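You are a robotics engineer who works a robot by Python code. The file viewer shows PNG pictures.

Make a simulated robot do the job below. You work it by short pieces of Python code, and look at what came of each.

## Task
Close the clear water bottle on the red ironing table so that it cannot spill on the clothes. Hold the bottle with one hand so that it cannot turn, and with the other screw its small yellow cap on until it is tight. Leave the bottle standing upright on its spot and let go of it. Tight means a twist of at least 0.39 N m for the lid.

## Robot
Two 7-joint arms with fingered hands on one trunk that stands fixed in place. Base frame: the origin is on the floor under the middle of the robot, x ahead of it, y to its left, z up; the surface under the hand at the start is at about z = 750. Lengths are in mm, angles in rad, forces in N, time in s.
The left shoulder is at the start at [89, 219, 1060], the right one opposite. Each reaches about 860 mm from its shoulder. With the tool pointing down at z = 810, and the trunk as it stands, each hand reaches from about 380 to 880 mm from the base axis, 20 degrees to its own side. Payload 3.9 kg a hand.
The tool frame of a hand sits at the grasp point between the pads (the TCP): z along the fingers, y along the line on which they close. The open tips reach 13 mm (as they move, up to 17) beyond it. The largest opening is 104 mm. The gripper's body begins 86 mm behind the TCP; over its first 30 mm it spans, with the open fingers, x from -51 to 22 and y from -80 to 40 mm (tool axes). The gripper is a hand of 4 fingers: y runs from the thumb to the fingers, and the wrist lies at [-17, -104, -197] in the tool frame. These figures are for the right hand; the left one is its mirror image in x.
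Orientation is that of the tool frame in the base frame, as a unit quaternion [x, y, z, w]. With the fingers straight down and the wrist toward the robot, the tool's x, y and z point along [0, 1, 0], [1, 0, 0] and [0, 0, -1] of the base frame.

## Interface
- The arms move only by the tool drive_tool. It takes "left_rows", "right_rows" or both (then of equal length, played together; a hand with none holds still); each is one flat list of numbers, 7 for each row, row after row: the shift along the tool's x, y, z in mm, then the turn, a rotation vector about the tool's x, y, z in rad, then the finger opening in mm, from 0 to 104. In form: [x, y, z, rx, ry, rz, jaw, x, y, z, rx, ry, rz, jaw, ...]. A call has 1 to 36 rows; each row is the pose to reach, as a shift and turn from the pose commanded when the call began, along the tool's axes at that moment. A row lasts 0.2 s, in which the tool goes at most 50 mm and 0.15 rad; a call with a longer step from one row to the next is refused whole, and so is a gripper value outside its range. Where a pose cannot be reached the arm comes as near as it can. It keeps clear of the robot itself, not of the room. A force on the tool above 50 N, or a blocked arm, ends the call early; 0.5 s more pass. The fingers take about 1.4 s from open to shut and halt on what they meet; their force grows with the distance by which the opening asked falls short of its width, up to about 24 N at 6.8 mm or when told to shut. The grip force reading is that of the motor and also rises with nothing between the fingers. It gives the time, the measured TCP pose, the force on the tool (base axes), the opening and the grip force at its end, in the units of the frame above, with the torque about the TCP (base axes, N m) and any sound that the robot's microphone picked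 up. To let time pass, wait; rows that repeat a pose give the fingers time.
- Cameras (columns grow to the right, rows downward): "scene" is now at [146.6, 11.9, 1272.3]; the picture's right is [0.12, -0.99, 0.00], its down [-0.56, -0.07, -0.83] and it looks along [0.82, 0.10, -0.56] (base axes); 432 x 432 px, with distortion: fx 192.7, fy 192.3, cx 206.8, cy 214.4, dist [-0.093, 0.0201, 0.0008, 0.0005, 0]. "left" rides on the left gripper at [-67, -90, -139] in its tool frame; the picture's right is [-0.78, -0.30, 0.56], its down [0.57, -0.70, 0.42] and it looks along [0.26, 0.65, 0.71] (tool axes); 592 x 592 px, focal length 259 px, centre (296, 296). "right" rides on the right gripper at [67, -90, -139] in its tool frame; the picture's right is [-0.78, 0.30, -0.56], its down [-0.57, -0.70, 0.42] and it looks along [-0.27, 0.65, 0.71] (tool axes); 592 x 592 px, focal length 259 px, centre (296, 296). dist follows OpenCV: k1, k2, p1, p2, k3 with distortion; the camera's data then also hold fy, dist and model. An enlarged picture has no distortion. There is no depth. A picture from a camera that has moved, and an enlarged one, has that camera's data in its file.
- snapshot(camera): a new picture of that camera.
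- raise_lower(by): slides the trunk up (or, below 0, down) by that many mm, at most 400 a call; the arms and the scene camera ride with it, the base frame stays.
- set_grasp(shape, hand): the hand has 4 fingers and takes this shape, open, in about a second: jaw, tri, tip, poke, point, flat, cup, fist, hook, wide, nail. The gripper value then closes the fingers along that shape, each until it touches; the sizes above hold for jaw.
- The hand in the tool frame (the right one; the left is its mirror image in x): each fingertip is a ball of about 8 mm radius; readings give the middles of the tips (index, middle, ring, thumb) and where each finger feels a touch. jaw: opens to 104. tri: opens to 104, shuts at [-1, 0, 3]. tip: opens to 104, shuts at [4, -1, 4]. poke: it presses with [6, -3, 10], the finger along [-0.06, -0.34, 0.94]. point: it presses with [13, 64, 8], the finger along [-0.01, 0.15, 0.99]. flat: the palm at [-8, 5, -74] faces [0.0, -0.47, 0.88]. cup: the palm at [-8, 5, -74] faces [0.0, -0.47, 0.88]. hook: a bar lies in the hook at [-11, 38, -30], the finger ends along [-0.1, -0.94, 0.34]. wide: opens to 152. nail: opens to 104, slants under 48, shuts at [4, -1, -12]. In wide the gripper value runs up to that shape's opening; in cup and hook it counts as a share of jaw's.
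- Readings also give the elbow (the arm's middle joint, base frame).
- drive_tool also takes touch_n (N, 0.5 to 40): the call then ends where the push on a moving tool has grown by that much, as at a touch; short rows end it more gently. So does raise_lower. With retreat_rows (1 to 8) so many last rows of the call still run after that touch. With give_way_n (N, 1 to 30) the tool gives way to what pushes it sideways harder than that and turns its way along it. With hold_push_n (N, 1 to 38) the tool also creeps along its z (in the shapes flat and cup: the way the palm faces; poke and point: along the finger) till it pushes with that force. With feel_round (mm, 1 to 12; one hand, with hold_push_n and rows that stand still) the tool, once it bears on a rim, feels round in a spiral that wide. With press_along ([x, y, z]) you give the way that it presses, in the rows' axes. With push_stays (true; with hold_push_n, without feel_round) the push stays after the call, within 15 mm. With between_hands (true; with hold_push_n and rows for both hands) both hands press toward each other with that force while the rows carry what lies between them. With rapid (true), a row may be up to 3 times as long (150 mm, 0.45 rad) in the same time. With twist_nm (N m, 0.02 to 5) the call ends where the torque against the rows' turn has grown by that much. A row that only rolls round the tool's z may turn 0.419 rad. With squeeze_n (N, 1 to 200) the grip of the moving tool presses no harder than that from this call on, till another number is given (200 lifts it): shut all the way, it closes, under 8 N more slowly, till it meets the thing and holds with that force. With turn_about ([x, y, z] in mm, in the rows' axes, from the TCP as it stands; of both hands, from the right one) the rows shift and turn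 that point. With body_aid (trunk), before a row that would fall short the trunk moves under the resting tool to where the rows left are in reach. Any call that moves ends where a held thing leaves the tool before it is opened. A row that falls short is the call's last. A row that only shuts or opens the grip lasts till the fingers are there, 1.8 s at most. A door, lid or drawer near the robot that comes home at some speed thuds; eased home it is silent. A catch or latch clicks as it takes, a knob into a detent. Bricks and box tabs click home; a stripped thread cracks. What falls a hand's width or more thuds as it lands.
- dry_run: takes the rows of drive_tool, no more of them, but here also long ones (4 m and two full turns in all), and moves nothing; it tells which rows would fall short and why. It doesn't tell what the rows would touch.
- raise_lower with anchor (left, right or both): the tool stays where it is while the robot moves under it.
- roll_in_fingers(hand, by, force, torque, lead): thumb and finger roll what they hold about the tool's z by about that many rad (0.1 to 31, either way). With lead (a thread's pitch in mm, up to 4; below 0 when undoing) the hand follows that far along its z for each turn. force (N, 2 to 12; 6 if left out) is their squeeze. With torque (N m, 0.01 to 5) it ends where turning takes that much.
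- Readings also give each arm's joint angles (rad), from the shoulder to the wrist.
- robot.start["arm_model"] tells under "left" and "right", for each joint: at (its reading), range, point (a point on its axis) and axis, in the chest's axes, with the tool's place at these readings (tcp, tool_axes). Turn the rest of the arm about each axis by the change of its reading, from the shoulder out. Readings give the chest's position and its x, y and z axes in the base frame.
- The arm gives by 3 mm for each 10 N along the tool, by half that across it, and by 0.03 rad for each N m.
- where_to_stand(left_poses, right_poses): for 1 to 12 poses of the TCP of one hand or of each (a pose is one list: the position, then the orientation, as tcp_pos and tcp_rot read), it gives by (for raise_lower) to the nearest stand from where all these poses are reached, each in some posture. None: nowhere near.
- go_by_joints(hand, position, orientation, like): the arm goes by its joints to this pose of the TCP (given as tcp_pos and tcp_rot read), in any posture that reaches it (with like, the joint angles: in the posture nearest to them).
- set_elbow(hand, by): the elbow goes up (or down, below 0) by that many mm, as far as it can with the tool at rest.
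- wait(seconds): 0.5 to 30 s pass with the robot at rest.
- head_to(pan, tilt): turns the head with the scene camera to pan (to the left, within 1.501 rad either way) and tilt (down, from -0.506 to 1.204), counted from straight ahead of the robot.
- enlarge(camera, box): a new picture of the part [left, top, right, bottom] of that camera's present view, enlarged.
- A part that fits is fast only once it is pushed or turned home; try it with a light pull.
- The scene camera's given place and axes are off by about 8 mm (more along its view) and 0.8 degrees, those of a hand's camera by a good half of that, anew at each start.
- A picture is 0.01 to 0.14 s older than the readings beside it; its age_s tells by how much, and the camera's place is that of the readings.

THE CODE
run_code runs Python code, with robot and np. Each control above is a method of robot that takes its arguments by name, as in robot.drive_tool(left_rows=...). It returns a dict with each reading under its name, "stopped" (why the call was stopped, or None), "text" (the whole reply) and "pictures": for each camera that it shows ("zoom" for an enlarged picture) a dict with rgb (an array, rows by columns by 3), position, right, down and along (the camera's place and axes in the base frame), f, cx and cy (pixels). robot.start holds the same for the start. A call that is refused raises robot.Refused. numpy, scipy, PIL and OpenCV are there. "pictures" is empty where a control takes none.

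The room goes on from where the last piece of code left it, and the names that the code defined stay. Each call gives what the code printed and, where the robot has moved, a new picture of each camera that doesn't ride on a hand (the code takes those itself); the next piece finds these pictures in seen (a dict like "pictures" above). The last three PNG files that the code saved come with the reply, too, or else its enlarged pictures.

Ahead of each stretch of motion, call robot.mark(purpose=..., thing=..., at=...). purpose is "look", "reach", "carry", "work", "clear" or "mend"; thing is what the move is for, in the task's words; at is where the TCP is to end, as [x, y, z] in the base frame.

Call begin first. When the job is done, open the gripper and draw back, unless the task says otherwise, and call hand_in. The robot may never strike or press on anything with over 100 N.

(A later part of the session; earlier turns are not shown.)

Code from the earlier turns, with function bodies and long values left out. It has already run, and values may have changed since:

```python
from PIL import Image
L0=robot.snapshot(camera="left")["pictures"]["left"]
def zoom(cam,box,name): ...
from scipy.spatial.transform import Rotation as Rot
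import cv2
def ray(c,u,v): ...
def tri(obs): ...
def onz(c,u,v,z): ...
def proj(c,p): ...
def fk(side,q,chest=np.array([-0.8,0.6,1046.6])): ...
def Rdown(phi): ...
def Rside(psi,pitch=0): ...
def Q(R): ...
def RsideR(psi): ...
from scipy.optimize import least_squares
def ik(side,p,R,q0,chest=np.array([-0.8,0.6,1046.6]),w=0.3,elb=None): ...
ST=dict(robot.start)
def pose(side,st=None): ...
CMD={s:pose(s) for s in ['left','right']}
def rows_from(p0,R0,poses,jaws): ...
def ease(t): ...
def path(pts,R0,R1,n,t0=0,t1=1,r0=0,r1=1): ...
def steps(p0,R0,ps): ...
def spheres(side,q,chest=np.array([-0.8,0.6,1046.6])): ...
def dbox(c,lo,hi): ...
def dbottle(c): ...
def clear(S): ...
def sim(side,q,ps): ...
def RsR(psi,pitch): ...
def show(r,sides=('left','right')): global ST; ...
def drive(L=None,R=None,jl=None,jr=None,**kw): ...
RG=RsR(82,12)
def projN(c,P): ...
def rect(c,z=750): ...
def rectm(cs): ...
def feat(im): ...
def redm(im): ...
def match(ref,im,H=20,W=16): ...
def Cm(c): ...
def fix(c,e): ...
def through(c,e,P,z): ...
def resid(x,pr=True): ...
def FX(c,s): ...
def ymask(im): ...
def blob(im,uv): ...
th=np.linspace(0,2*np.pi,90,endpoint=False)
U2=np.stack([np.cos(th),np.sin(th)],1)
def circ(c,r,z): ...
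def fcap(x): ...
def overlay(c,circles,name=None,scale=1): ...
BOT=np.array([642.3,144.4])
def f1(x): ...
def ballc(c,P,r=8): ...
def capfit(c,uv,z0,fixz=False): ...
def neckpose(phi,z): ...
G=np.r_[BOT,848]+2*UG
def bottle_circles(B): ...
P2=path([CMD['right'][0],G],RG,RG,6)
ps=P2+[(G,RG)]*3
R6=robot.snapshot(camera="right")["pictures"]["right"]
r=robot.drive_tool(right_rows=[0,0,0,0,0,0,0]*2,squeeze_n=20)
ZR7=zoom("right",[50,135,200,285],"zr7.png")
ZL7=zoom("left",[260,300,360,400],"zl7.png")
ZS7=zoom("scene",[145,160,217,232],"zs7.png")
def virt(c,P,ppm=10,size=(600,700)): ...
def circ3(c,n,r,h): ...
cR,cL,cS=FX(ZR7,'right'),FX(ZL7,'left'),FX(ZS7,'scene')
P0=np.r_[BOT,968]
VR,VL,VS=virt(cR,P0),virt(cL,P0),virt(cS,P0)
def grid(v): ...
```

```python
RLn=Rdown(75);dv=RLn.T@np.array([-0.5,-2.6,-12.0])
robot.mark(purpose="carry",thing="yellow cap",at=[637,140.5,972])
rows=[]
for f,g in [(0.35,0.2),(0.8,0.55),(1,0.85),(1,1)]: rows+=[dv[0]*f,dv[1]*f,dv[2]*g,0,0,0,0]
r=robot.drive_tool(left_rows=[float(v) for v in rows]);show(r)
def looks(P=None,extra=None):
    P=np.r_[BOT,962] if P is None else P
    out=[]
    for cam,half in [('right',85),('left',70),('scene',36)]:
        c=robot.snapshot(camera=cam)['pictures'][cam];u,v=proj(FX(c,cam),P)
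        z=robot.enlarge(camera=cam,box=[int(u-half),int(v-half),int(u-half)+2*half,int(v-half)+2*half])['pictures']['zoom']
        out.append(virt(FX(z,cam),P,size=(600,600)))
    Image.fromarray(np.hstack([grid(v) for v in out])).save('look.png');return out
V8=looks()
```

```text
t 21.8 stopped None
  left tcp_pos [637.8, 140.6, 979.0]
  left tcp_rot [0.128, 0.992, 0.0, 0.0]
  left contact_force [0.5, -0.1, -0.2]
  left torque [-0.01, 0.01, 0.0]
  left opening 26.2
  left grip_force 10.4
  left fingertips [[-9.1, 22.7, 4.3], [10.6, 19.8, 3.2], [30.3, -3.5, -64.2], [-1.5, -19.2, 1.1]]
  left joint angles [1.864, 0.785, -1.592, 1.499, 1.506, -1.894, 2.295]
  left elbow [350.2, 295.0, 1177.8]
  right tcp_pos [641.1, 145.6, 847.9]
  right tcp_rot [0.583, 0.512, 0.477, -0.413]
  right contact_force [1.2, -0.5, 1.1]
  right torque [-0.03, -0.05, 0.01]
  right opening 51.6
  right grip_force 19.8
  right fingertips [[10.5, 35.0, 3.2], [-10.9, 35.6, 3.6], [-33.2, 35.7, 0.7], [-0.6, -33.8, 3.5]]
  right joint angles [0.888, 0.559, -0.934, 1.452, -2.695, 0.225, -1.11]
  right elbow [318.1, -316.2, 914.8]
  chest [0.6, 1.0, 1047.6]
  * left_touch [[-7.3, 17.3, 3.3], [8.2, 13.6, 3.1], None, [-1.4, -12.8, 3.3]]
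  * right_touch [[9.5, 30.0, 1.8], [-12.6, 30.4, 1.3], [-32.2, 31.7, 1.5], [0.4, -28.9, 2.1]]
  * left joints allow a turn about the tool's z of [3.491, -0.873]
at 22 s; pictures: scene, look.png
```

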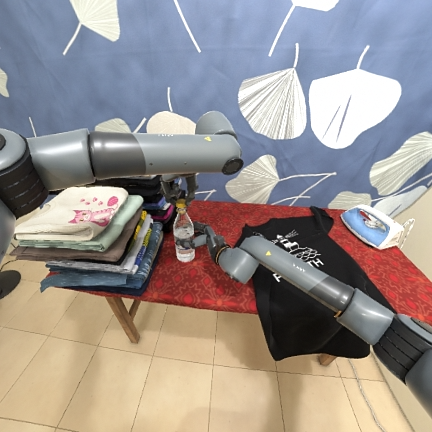

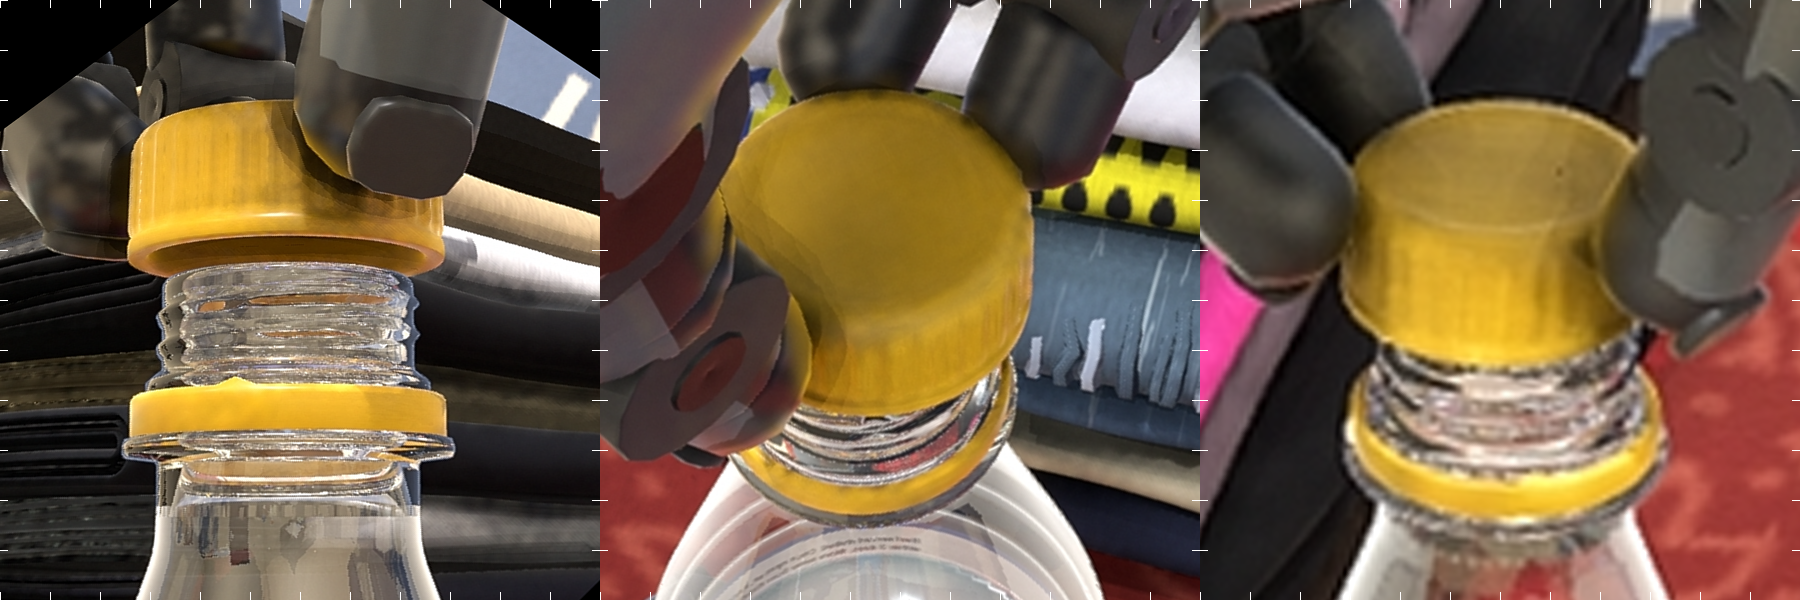

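```python
dv=RLn.T@np.array([0,-0.5,0])
rows=[]
for z in np.arange(1,14,1.0): rows+=[dv[0],dv[1],z,0,0,0,0]
r=robot.drive_tool(left_rows=[float(v) for v in rows],touch_n=2.5);show(r)
V9=looks()
```

```text
t 24.9 stopped stopped in row 13 (left hand): the force on the tool changed by as much as was asked; the commanded pose now lies on the row's line, as far along as the tool got
  left tcp_pos [637.3, 140.0, 970.9]
  left tcp_rot [0.128, 0.992, 0.0, 0.0]
  left contact_force [0.1, -1.0, 0.9]
  left torque [-0.01, 0.02, 0.0]
  left opening 25.9
  left grip_force 11.0
  left fingertips [[-9.1, 22.7, 4.3], [10.6, 19.8, 3.2], [30.3, -3.5, -64.2], [-1.5, -19.2, 1.1]]
  left joint angles [1.946, 0.775, -1.721, 1.508, 1.59, -1.806, 2.309]
  left elbow [343.6, 288.5, 1193.4]
  right tcp_pos [641.1, 145.6, 847.8]
  right tcp_rot [0.584, 0.511, 0.476, -0.413]
  right contact_force [0.6, -0.5, 0.0]
  right torque [-0.02, 0.0, -0.02]
  right opening 51.8
  right grip_force 19.6
  right fingertips [[10.3, 34.1, 4.2], [-10.9, 35.6, 3.6], [-33.2, 35.7, 0.7], [-0.6, -33.8, 3.5]]
  right joint angles [0.888, 0.559, -0.934, 1.452, -2.693, 0.225, -1.108]
  right elbow [318.1, -316.2, 914.8]
  chest [0.5, 1.0, 1047.4]
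  * left_touch [[-6.8, 17.2, 3.7], [7.7, 15.1, 2.4], None, [-0.9, -13.6, 3.5]]
  * right_touch [[10.1, 30.4, 1.2], [-12.1, 31.3, 1.7], [-31.3, 31.5, 2.5], [-0.2, -28.9, 2.0]]
  * left joints allow a turn about the tool's z of [3.665, -0.873]
  * stopped in row 13 (left hand) the force on the tool changed by as much as was asked; the commanded pose now lies on the row's line, as far along as the tool got
at 25 s; pictures: scene, look.png
```

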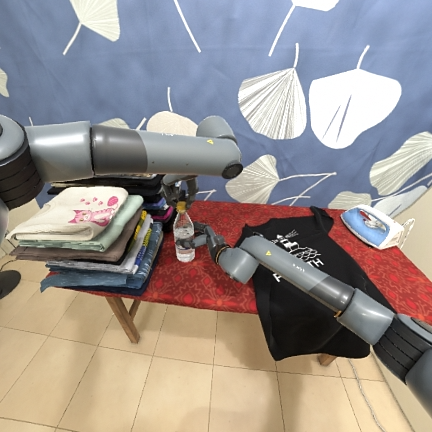

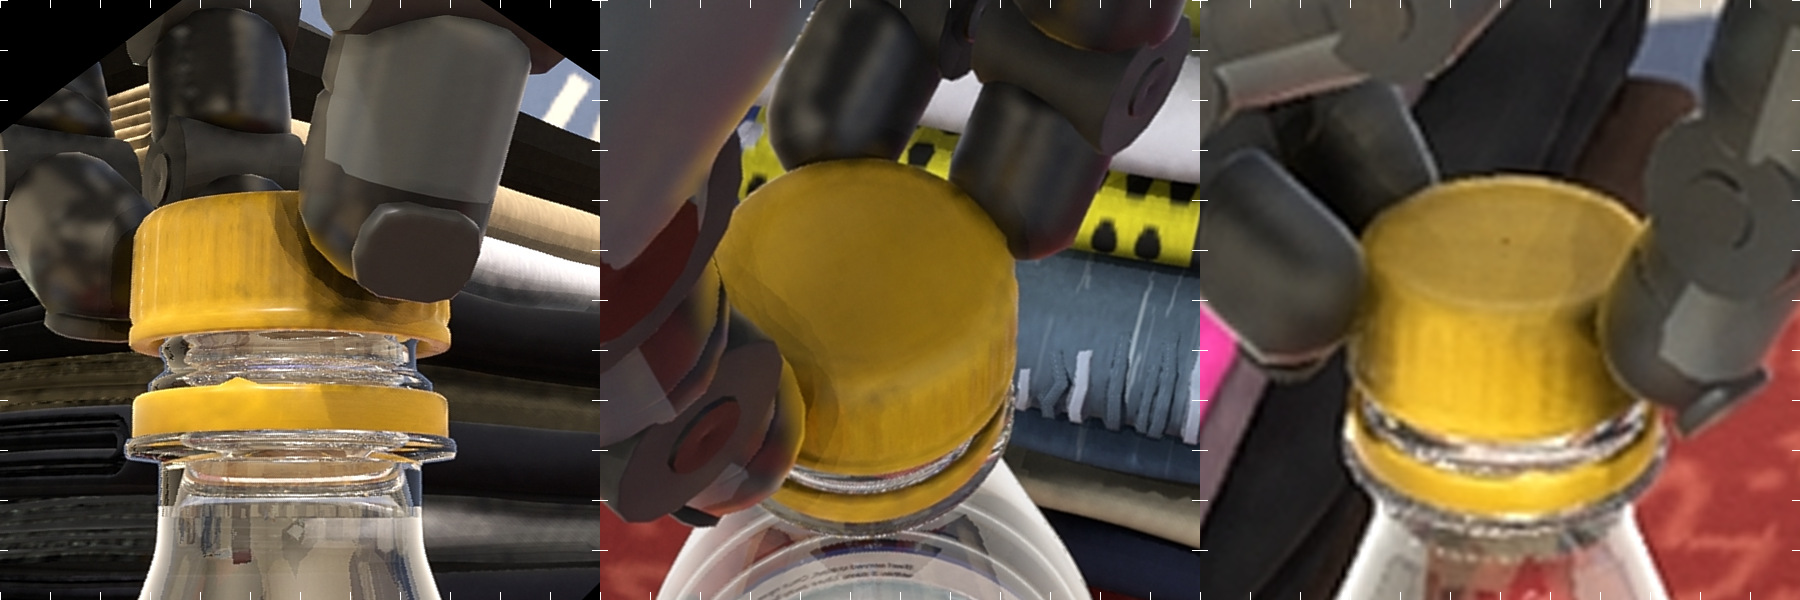

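```python
robot.mark(purpose="work",thing="yellow cap",at=[643,148,969.5])
AX=[-2.2,2.6,0]
def prof(total,mx=0.148):
    st=[0.04,0.09];n=int(np.ceil((abs(total)-0.26)/mx));a=np.cumsum(st+[(abs(total)-0.26)/n]*n+st[::-1]);return np.sign(total)*a
a=prof(2.7)
rows=[]
for t in a: rows+=[0,0,0,0,0,float(t),0]
r=robot.drive_tool(left_rows=rows,turn_about=AX,hold_push_n=3,twist_nm=0.25);show(r)
V10=looks()
```

```text
t 29.4 stopped None
  left tcp_pos [642.7, 144.7, 968.1]
  left tcp_rot [0.996, 0.089, 0.0, 0.0]
  left contact_force [0.6, 0.0, 2.6]
  left torque [0.02, -0.01, 0.04]
  left opening 25.5
  left grip_force 14.5
  left fingertips [[-9.1, 22.7, 4.3], [10.6, 19.8, 3.2], [30.3, -3.5, -64.2], [-1.6, -18.3, 2.6]]
  left joint angles [1.55, 1.066, -1.196, 1.365, 2.173, -1.269, -0.771]
  left elbow [319.8, 387.4, 1125.5]
  right tcp_pos [641.3, 145.6, 847.6]
  right tcp_rot [0.584, 0.512, 0.477, -0.412]
  right contact_force [0.0, 0.3, 0.7]
  right torque [-0.01, -0.04, -0.01]
  right opening 51.2
  right grip_force 20.3
  right fingertips [[10.3, 34.1, 4.2], [-10.9, 35.6, 3.6], [-33.8, 35.1, 0.5], [0.6, -34.2, 2.8]]
  right joint angles [0.887, 0.557, -0.93, 1.454, -2.698, 0.227, -1.11]
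  right elbow [317.2, -316.2, 908.4]
  chest [0.8, 1.1, 1047.4]
  * left_touch [[-7.9, 18.0, 3.4], [7.1, 15.1, 3.4], None, [-0.3, -13.3, 2.7]]
  * right_touch [[9.9, 30.3, 2.0], [-11.2, 31.0, 2.0], [-31.6, 30.1, 1.0], [-0.2, -29.3, 1.0]]
  * left joints allow a turn about the tool's z of [0.873, -3.491]
at 29 s; pictures: scene, look.png
```

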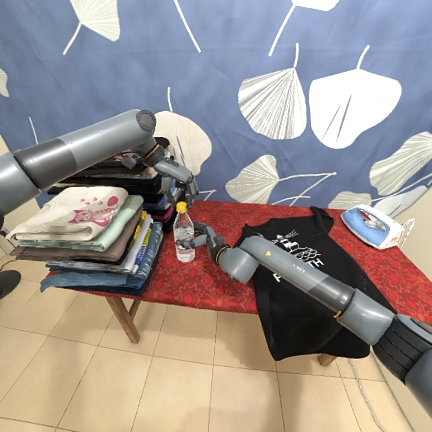

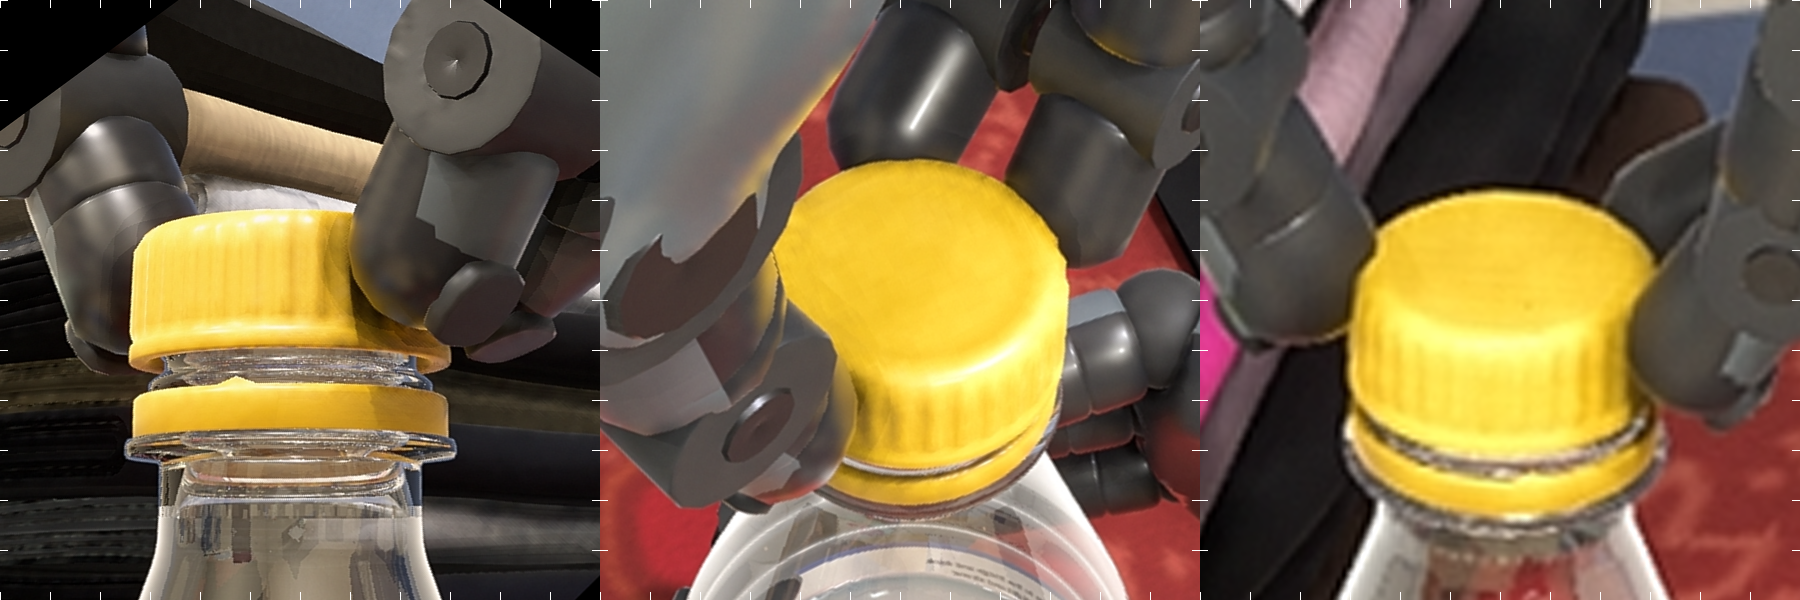

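```python
def back(total,dz):
    n=12;a=[-total*ease((i+1)/n) for i in range(n)]
    rows=[0,0,0,0,0,0,46]
    for i,t in enumerate(a): rows+=[0,0,dz*(i+1)/n,0,0,float(t),46 if i<n-2 else 42]
    return rows
robot.mark(purpose="work",thing="yellow cap",at=[637.5,140,967])
try:
    r=robot.drive_tool(left_rows=back(2.7,0.6),turn_about=AX)
except robot.Refused as ex:
    print(ex)
    rows=[0,0,0,0,0,0,46];a=prof(-2.7)
    for i,t in enumerate(a): rows+=[0,0,0.6*(i+1)/len(a),0,0,float(t),46 if i<len(a)-2 else 42]
    r=robot.drive_tool(left_rows=rows,turn_about=AX)
show(r,['left'])
r=robot.drive_tool(left_rows=[0,0,0,0,0,0,0],squeeze_n=24);show(r)
V11=looks()
```

```text
t 33.5 stopped None
  left tcp_pos [637.6, 139.0, 965.3]
  left tcp_rot [0.13, 0.992, -0.002, 0.0]
  left contact_force [0.4, -0.1, -0.1]
  left torque [-0.02, 0.02, -0.01]
  left opening 42.1
  left grip_force 0.2
  left fingertips [[-9.0, 28.9, 4.7], [11.0, 28.7, 4.1], [29.7, -6.8, -53.8], [0.8, -30.5, 3.6]]
  left joint angles [1.916, 0.78, -1.689, 1.515, 1.56, -1.82, 2.313]
  left elbow [344.2, 294.6, 1189.8]
  chest [-0.1, 0.2, 1046.3]
  * right_touch [[9.8, 30.2, 1.5], [-11.8, 31.6, 1.7], [-32.2, 30.8, 1.4], [0.3, -28.9, 0.8]]
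  * left joints allow a turn about the tool's z of [3.665, -0.873]
t 35.0 stopped None
  left tcp_pos [637.6, 139.1, 965.0]
  left tcp_rot [0.131, 0.991, -0.001, 0.0]
  left contact_force [-0.4, 0.3, -0.4]
  left torque [0.02, -0.02, 0.01]
  left opening 24.0
  left grip_force 17.7
  left fingertips [[-9.3, 21.5, 4.3], [11.5, 18.7, 4.3], [29.9, -7.0, -58.9], [0.0, -18.9, 3.2]]
  left joint angles [1.915, 0.782, -1.688, 1.517, 1.559, -1.819, 2.311]
  left elbow [344.2, 294.6, 1189.8]
  right tcp_pos [641.2, 145.7, 847.7]
  right tcp_rot [0.585, 0.512, 0.476, -0.412]
  right contact_force [0.3, 0.0, 0.3]
  right torque [-0.04, -0.01, -0.03]
  right opening 51.2
  right grip_force 20.4
  right fingertips [[10.3, 34.1, 4.2], [-10.9, 35.6, 3.6], [-33.8, 35.1, 0.5], [0.6, -34.4, 2.3]]
  right joint angles [0.89, 0.56, -0.934, 1.454, -2.691, 0.229, -1.108]
  right elbow [319.2, -318.8, 911.4]
  chest [-0.1, 0.3, 1046.4]
  * left_mean force [0.27, 0.08, 0.39]
  * left_touch [[-7.3, 17.1, 2.6], [9.0, 14.7, 3.9], None, [-0.6, -13.3, 1.6]]
  * right_mean force [0.0, 0.18, 0.48]
  * right_touch [[10.6, 29.8, 1.8], [-12.3, 31.9, 3.1], [-32.5, 30.9, 0.3], [-0.2, -28.5, 1.8]]
  * left joints allow a turn about the tool's z of [3.665, -0.873]
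at 35 s; pictures: scene, look.png
```

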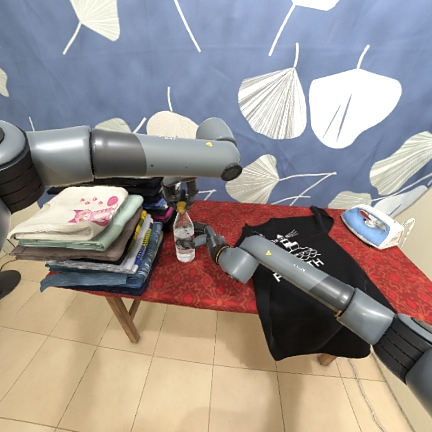

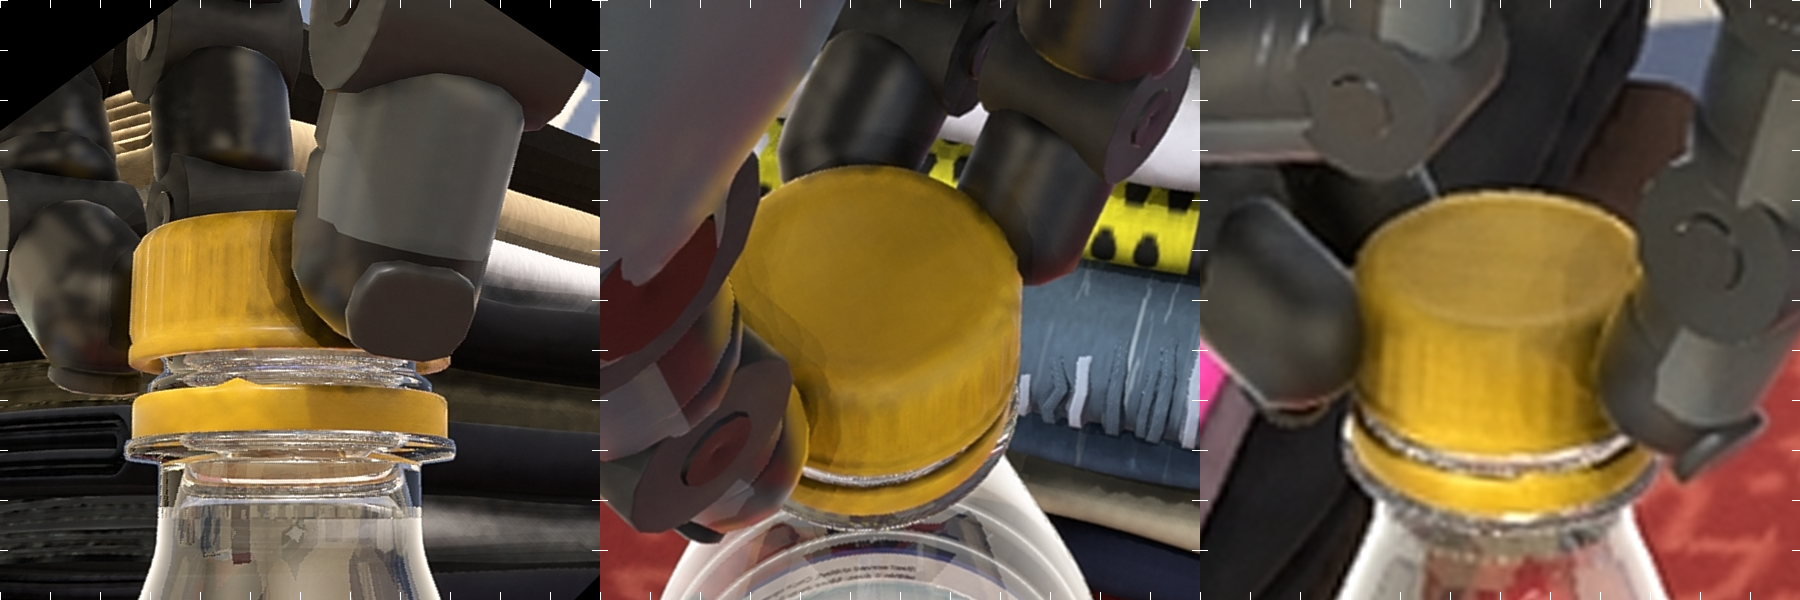

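```python
robot.mark(purpose="work",thing="yellow cap",at=[643,145,963.5])
rows=[]
for t in prof(2.7): rows+=[0,0,0,0,0,float(t),0]
r=robot.drive_tool(left_rows=rows,turn_about=AX,hold_push_n=2.5,twist_nm=0.22);show(r)
V12=looks()
```

```text
t 38.9 stopped stopped in row 17 (left hand): the torque grew by the amount asked; the commanded pose is now the measured one
  left tcp_pos [641.4, 145.8, 963.8]
  left tcp_rot [0.915, 0.404, -0.001, 0.002]
  left contact_force [1.2, 0.7, 1.5]
  left torque [-0.05, -0.01, 0.21]
  left opening 22.6
  left grip_force 23.8
  left fingertips [[-8.7, 23.0, 4.3], [10.7, 14.9, 3.5], [29.8, -3.4, -64.5], [-2.6, -18.0, 1.7]]
  left joint angles [1.641, 1.262, -1.401, 1.765, 1.785, -0.916, 0.124]
  left elbow [277.8, 420.0, 1148.5]
  right tcp_pos [639.5, 143.7, 848.5]
  right tcp_rot [0.587, 0.509, 0.48, -0.408]
  right contact_force [-0.9, -0.4, 0.9]
  right torque [-0.07, -0.07, -0.19]
  right opening 50.3
  right grip_force 19.4
  right fingertips [[10.3, 34.1, 4.2], [-10.9, 35.6, 3.6], [-33.8, 35.1, 0.5], [0.6, -34.4, 2.3]]
  right joint angles [0.867, 0.55, -0.908, 1.466, -2.717, 0.248, -1.115]
  right elbow [315.8, -318.4, 905.8]
  chest [-0.2, 0.2, 1046.4]
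  * left_touch [[-7.4, 17.9, 3.8], [8.9, 12.5, 3.0], None, [-3.1, -11.9, 2.0]]
  * right_touch [[10.1, 28.6, 3.0], [-12.0, 30.8, 1.1], [-31.1, 31.3, 0.8], [-0.8, -29.1, 0.9]]
  * left joints allow a turn about the tool's z of [1.571, -2.967]
  * stopped in row 17 (left hand) the torque grew by the amount asked; the commanded pose is now the measured one
at 39 s; pictures: scene, look.png
```

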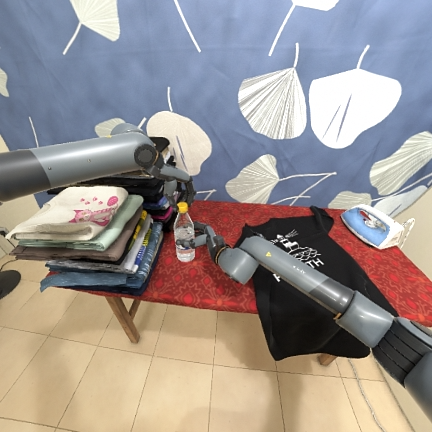

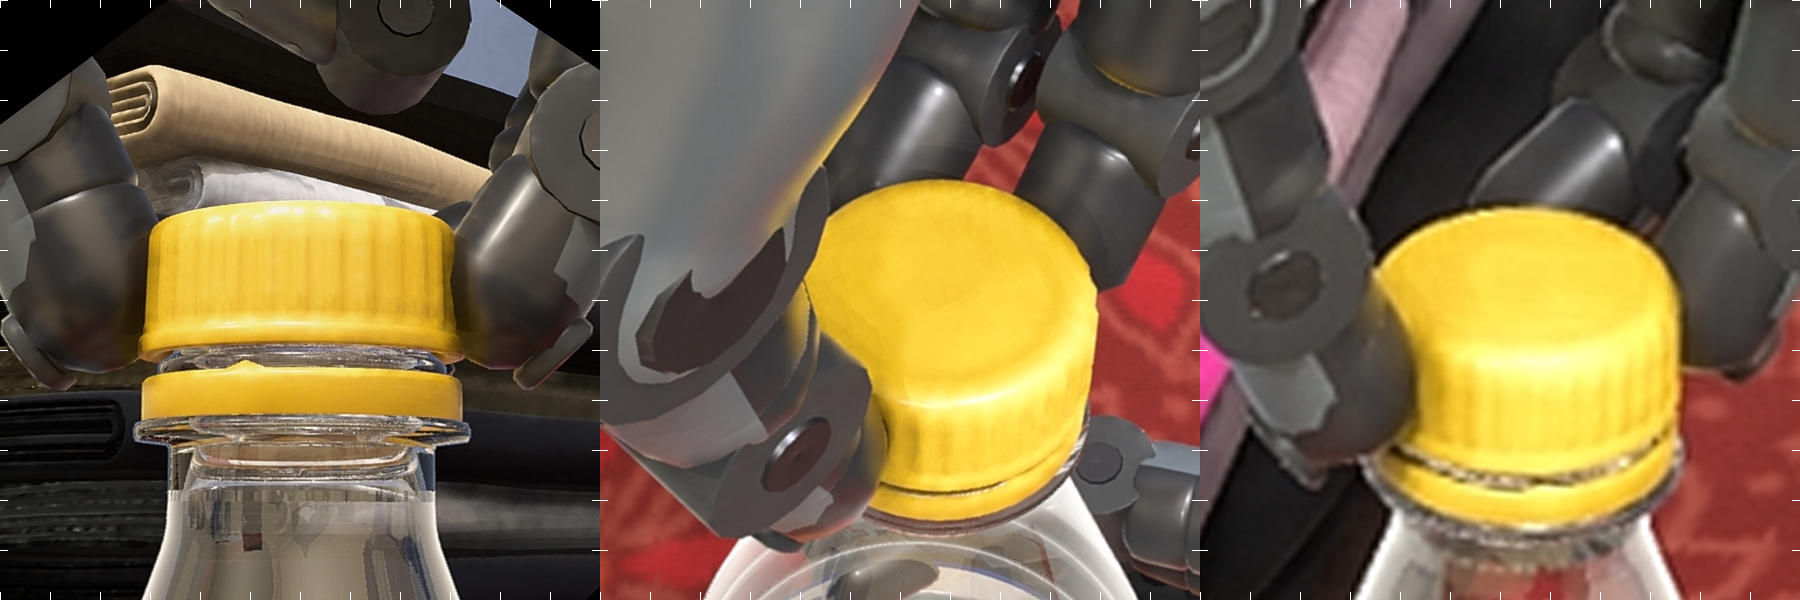

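```python
rows=[]
for t in np.arange(1,21)*0.025: rows+=[0,0,0,0,0,float(t),0]
r=robot.drive_tool(left_rows=rows,turn_about=AX,twist_nm=0.27);show(r)
def yaw(st):
    R=pose('left',st)[1];return np.degrees(np.arctan2(R[1,1],R[0,1]))
print(yaw(r))
V13=looks()
```

```text
t 44.6 stopped None
  left tcp_pos [644.8, 145.6, 964.0]
  left tcp_rot [0.986, 0.169, 0.002, 0.005]
  left contact_force [4.2, 0.0, 3.3]
  left torque [-0.05, -0.06, 0.25]
  left opening 12.9
  left grip_force 22.8
  left fingertips [[-8.7, 23.0, 4.3], [10.5, 1.2, -2.1], [29.8, -3.4, -64.5], [-1.3, -12.6, 1.5]]
  left joint angles [1.562, 1.129, -1.243, 1.468, 2.126, -1.147, -0.6]
  left elbow [307.4, 401.4, 1129.1]
  right tcp_pos [638.8, 144.9, 849.1]
  right tcp_rot [0.584, 0.511, 0.482, -0.406]
  right contact_force [-6.9, -1.0, 2.0]
  right torque [-0.1, -0.32, -0.23]
  right opening 49.6
  right grip_force 19.2
  right fingertips [[10.0, 33.1, 4.5], [-10.6, 35.5, 3.7], [-33.8, 35.1, 0.5], [-0.1, -35.1, 2.9]]
  right joint angles [0.862, 0.55, -0.902, 1.475, -2.724, 0.248, -1.119]
  right elbow [313.3, -318.1, 902.0]
  chest [0.1, -0.6, 1045.2]
  * left_touch [[-8.9, 18.7, 4.2], None, None, [-4.3, -8.4, 1.6]]
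  * right_touch [[9.3, 27.9, 3.0], [-11.4, 29.9, 2.8], [-32.0, 31.5, 1.3], [-0.3, -30.8, -0.5]]
  * left joints allow a turn about the tool's z of [1.047, -3.316]
-70.54874797096312
at 45 s; pictures: scene, look.png
```

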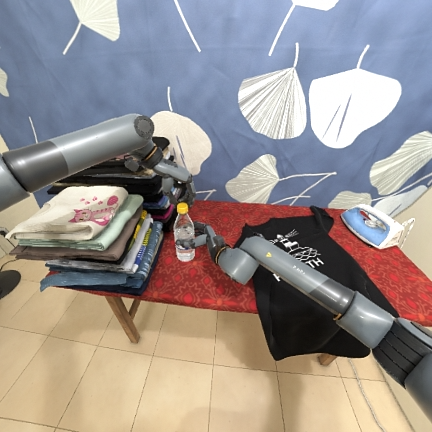

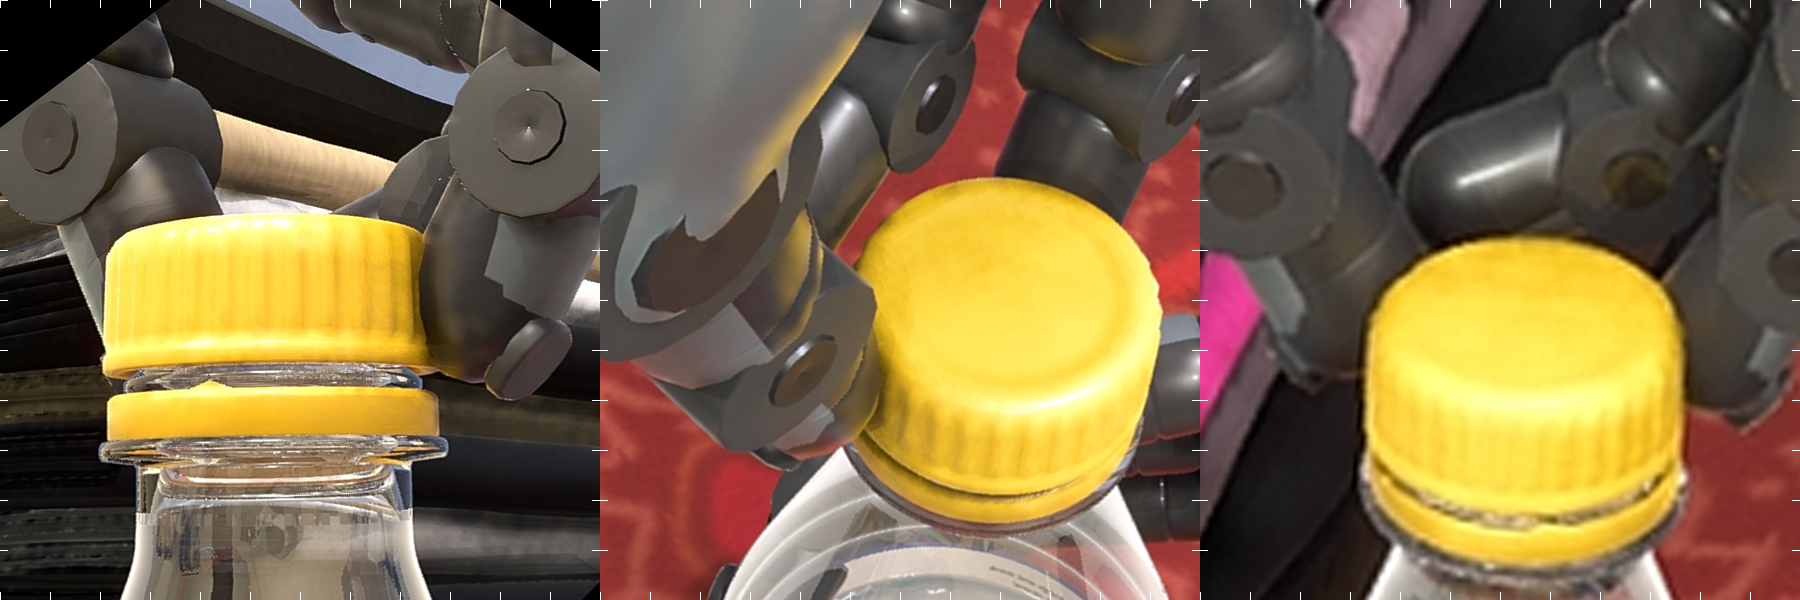

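```python
robot.mark(purpose="mend",thing="yellow cap",at=[636,138,963.5])
sh=Rot.from_rotvec([0,0,-0.6]).as_matrix()@np.array([-9,1.5,0])
rows=[0,0,0,0,0,0,50]
n=7
for i in range(n):
    f=float(ease((i+1)/n));rows+=[float(sh[0]*f),float(sh[1]*f),-0.5*f,0,0,-0.6*f,50]
r=robot.drive_tool(left_rows=rows,turn_about=[-7,3,0]);show(r);print(yaw(r))
V14=looks()
ZS14=zoom("scene",[150,195,222,267],"zs14.png")
```

```text
t 48.1 stopped None
  left tcp_pos [635.6, 141.1, 965.5]
  left tcp_rot [0.893, 0.45, 0.0, -0.002]
  left contact_force [-0.5, -0.1, -1.0]
  left torque [0.0, 0.0, -0.04]
  left opening 52.0
  left grip_force 0.0
  left fingertips [[-9.8, 33.5, 4.7], [11.1, 33.3, 3.1], [30.1, -7.4, -53.9], [-0.3, -34.4, 2.8]]
  left joint angles [1.684, 1.278, -1.454, 1.827, 1.698, -0.908, 0.307]
  left elbow [275.7, 421.5, 1154.6]
  right tcp_pos [640.9, 144.9, 847.8]
  right tcp_rot [0.585, 0.512, 0.478, -0.409]
  right contact_force [0.7, -0.1, 1.1]
  right torque [-0.08, -0.03, -0.02]
  right opening 50.4
  right grip_force 19.9
  right fingertips [[9.8, 33.3, 4.0], [-10.7, 35.9, 4.8], [-33.8, 35.1, 0.5], [0.7, -33.0, 3.8]]
  right joint angles [0.883, 0.559, -0.922, 1.464, -2.7, 0.243, -1.112]
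  right elbow [316.6, -316.2, 904.9]
  chest [-0.1, -0.7, 1044.5]
  * right_touch [[9.8, 29.6, 2.8], [-12.0, 31.1, 2.8], [-32.0, 31.3, 1.7], [1.0, -28.8, 1.4]]
  * left joints allow a turn about the tool's z of [1.745, -2.793]
-36.51097537636962
zs14.png {'position': array([ 146.6,   11.8, 1269.3]), 'right': array([ 0.122, -0.993, -0.   ]), 'down': array([-0.56 , -0.069, -0.826]), 'along': array([ 0.82 ,  0.101, -0.564]), 'f': 1138.5, 'cx': 341.0, 'cy': 116.2, 'age_s': 0.025} (432, 432, 3)
at 48 s; pictures: scene, look.png, zs14.png
```

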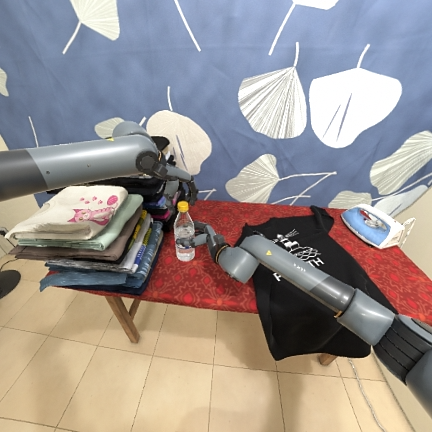

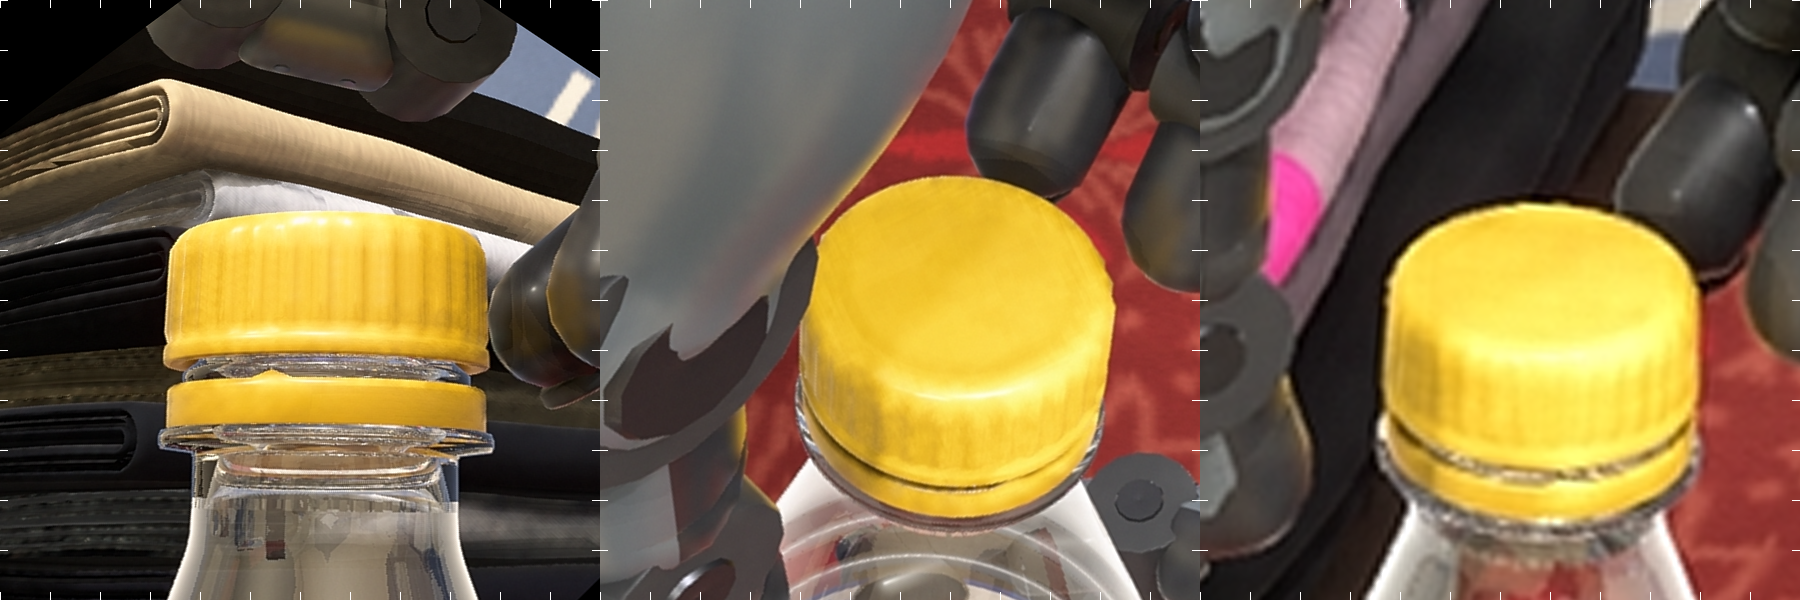

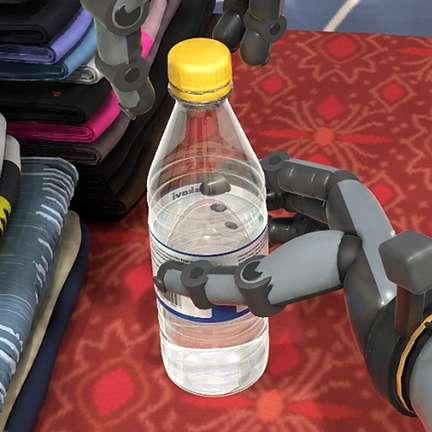

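```python
def toolcam(v):
    # the same virtual view, with its place given in the left tool frame
    c0=FX(L0,'left');p0,R0_=pose('left',robot.start)
    return R0_.T@(c0['position']-p0)
def capfit2(v,uv,dirs,z0=None,x0=None):
    m=cv2.cvtColor(v['rgb'],cv2.COLOR_RGB2HSV);m=((m[...,0]>=17)&(m[...,0]<=35)&(m[...,1]>120)&(m[...,2]>70)).astype(np.uint8)
    m=cv2.morphologyEx(m,cv2.MORPH_OPEN,np.ones((15,15),np.uint8))
    n,lab=cv2.connectedComponents(m);pts=np.argwhere(lab==lab[uv[1],uv[0]])[:,::-1]+.5
    ss=(pts@U2.T).max(0)+.5;ang=np.degrees(th);sel=np.zeros(len(th),bool)
    for a,b in dirs: sel|=(ang>=a)&(ang<=b)
    def f(x):
        z=x[2] if z0 is None else z0
        P=np.vstack([circ(x[:2],15.6,z-12.0),circ(x[:2],15.2,z-1.5),circ(x[:2],14.0,z)]);return ((projN(v,P)@U2.T).max(0)-ss)[sel]
    s=least_squares(f,[642,144,965] if z0 is None else [642,144]);return (s.x if z0 is None else np.r_[s.x,z0]),np.std(s.fun)
states={'V10':(V10,[642.7,144.7,968.1],[0.996,0.089,0,0],(310,270),967.3),'V11':(V11,[637.6,139.1,965.0],[0.131,0.991,-0.001,0],(280,280),967.3),'V12':(V12,[641.4,145.8,963.8],[0.915,0.404,-0.001,0.002],(350,290),966.2),'V13':(V13,[644.8,145.6,964.0],[0.986,0.169,0.002,0.005],(410,290),966.1),'V14':(V14,ST['left_tcp_pos'],ST['left_tcp_rot'],(360,290),966.1)}
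for k,(V,p,q,uv,z) in states.items():
    R=Rot.from_quat(q).as_matrix()
    for zz in (None,z):
        x,e=capfit2(V[1],uv,[(0,8),(225,360)],zz);print(k,x,round(e,2),'tool',R.T@(x-np.array(p)))
```

```text
V10 [641.832 143.043 967.17 ] 0.9 tool [-1.148  1.477  0.93 ]
V10 [641.751 143.135 967.3  ] 0.9 tool [-1.211  1.372  0.8  ]
V11 [638.989 141.514 973.345] 7.14 tool [-0.716  2.676 -8.35 ]
V11 [637.315 147.268 967.3  ] 7.38 tool [ 2.397  7.809 -2.316]
V12 [638.707 140.895 968.253] 0.53 tool [-5.454  1.327 -4.43 ]
V12 [640.651 140.46  966.2  ] 0.83 tool [-4.459  3.051 -2.376]
V13 [637.591 135.102 963.341] 2.06 tool [-10.296   7.491   0.715]
V13 [635.704 136.944 966.1  ] 2.23 tool [-11.454   5.155  -2.072]
V14 [639.934 138.863 968.057] 1.18 tool [ 0.785  4.805 -2.573]
V14 [641.895 138.702 966.1  ] 1.32 tool [ 1.819  6.484 -0.62 ]
at 48 s; pictures: none, as the robot has not moved
```

```python
r=robot.drive_tool(left_rows=[-1.5,2.5,0.8,0,0,0,45, -2.5,4.3,1.4,0,0,0,39, -2.5,4.3,1.4,0,0,0,0, -2.5,4.3,1.4,0,0,0,0],squeeze_n=200);show(r);print(yaw(r))
def centre(r):
    T=np.array([t for t in r['left_touch'] if t is not None])[:,:2]
    s=least_squares(lambda c:np.linalg.norm(T-c,axis=1)-15.8,[0,2]);
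    F=np.array(r['left_fingertips'])[[0,1,3],:2]
    s2=least_squares(lambda c:np.linalg.norm(F-c[:2],axis=1)-c[2],[0,2,21]);return s.x,s2.x
print(centre(r))
V15=looks()
```

```text
t 50.5 stopped None
  left tcp_pos [635.3, 137.8, 964.1]
  left tcp_rot [0.893, 0.449, 0.0, -0.001]
  left contact_force [-0.1, -1.3, 0.4]
  left torque [-0.01, -0.06, 0.02]
  left opening 22.0
  left grip_force 16.9
  left fingertips [[-8.8, 17.1, 4.6], [11.3, 21.1, 3.9], [29.8, -6.5, -61.5], [-0.1, -18.5, 2.7]]
  left joint angles [1.682, 1.265, -1.454, 1.824, 1.689, -0.904, 0.314]
  left elbow [277.5, 420.4, 1154.4]
  right tcp_pos [641.6, 144.6, 847.9]
  right tcp_rot [0.586, 0.51, 0.479, -0.409]
  right contact_force [-0.1, 1.6, 0.5]
  right torque [-0.08, -0.01, -0.01]
  right opening 50.0
  right grip_force 20.7
  right fingertips [[9.8, 33.3, 4.0], [-10.7, 35.9, 4.8], [-33.8, 35.1, 0.5], [1.2, -34.0, 3.8]]
  right joint angles [0.881, 0.557, -0.92, 1.466, -2.704, 0.246, -1.114]
  right elbow [315.5, -318.4, 907.2]
  chest [0.0, -0.5, 1044.5]
  * left_mean force [0.39, -0.89, 0.11]
  * left_touch [[-4.9, 13.7, 4.3], [10.3, 16.0, 4.0], None, [0.4, -13.1, 2.8]]
  * right_mean force [-0.1, 1.83, 0.69]
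  * right_touch [[10.1, 28.9, 2.8], [-12.2, 31.5, 3.0], [-31.6, 31.8, 2.5], [-0.7, -28.9, 1.3]]
  * left joints allow a turn about the tool's z of [1.745, -2.793]
-36.61349508445924
(array([5.139, 1.518]), array([ 4.743,  1.547, 20.623]))
at 51 s; pictures: scene, look.png
```

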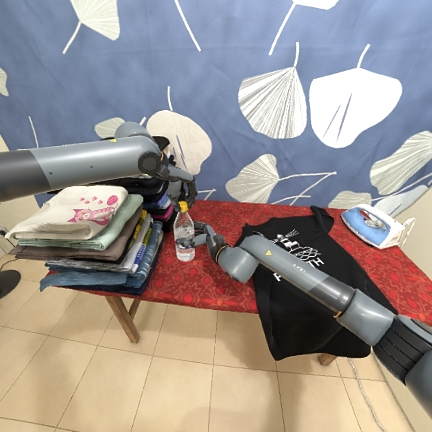

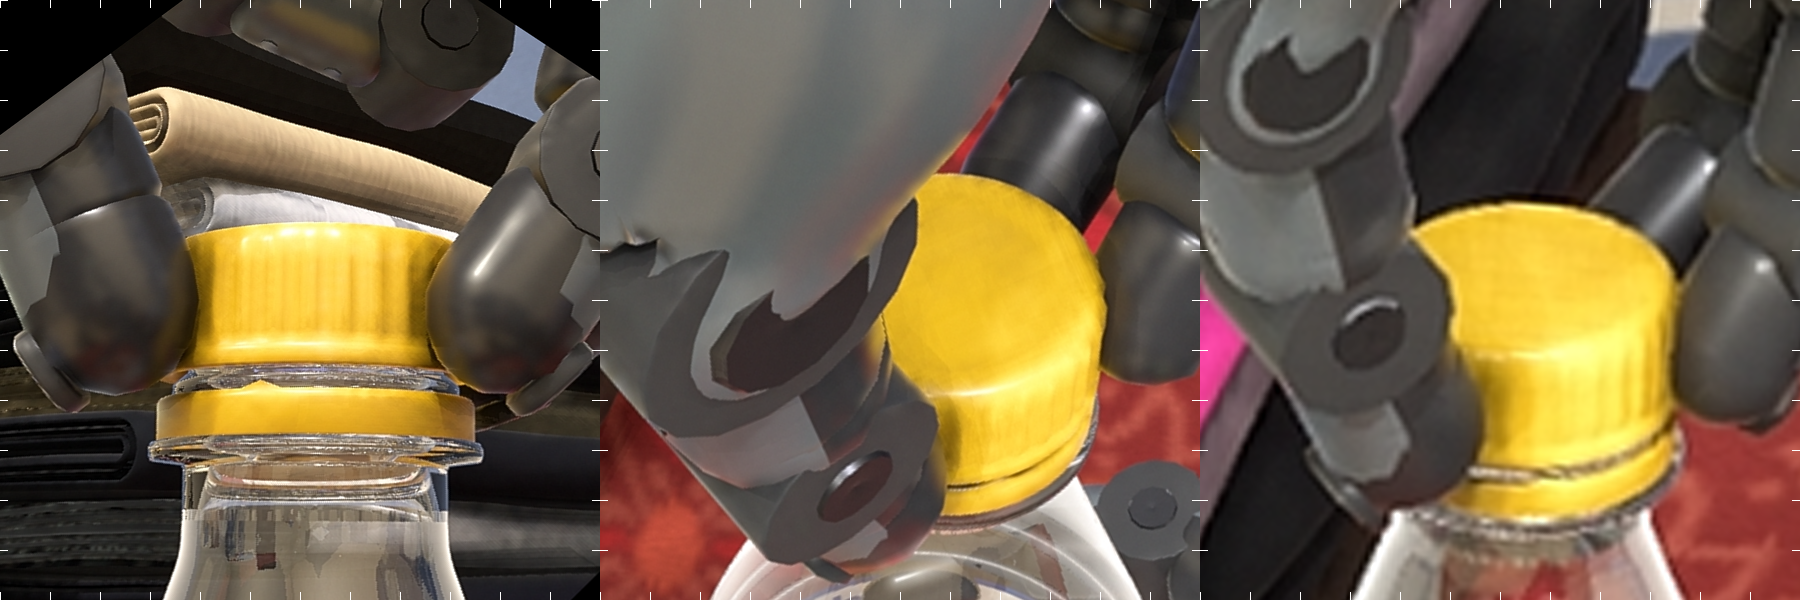

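```python
robot.mark(purpose="work",thing="yellow cap",at=[636,139,964])
AX=[4.5,1.5,0]
rows=[]
for t in np.arange(1,10)*0.039: rows+=[0,0,0,0,0,float(t),0]
r=robot.drive_tool(left_rows=rows,turn_about=AX,twist_nm=0.47);show(r);print(yaw(r),centre(r))
V16=looks()
```

```text
t 54.2 stopped None
  left tcp_pos [636.4, 137.5, 962.2]
  left tcp_rot [0.958, 0.288, 0.001, 0.001]
  left contact_force [-2.0, -2.2, -0.4]
  left torque [-0.01, -0.01, 0.27]
  left opening 20.8
  left grip_force 24.2
  left fingertips [[-8.1, 13.5, 3.2], [11.3, 21.1, 3.9], [29.6, -4.2, -64.3], [-1.2, -17.9, 1.5]]
  left joint angles [1.613, 1.215, -1.34, 1.669, 1.977, -0.983, -0.23]
  left elbow [290.8, 412.2, 1143.6]
  right tcp_pos [641.1, 145.9, 847.5]
  right tcp_rot [0.589, 0.508, 0.478, -0.408]
  right contact_force [1.7, 1.5, 1.2]
  right torque [-0.1, 0.12, -0.23]
  right opening 50.0
  right grip_force 19.6
  right fingertips [[9.8, 33.3, 4.0], [-10.7, 35.9, 4.8], [-33.8, 35.1, 0.5], [1.7, -32.9, 3.1]]
  right joint angles [0.874, 0.55, -0.911, 1.464, -2.71, 0.253, -1.114]
  right elbow [317.6, -318.8, 905.5]
  chest [0.0, 0.3, 1045.7]
  * left_touch [[-4.3, 9.9, 3.3], [10.9, 15.5, 3.9], None, [1.2, -13.6, 1.7]]
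  * right_touch [[9.5, 29.0, 2.9], [-11.2, 29.4, 2.7], [-32.4, 30.9, 1.4], [1.0, -29.0, -0.1]]
  * left joints allow a turn about the tool's z of [1.396, -3.142]
-56.535775072525624 (array([8.299, 0.216]), array([ 8.138,  0.61 , 20.732]))
at 54 s; pictures: scene, look.png
```

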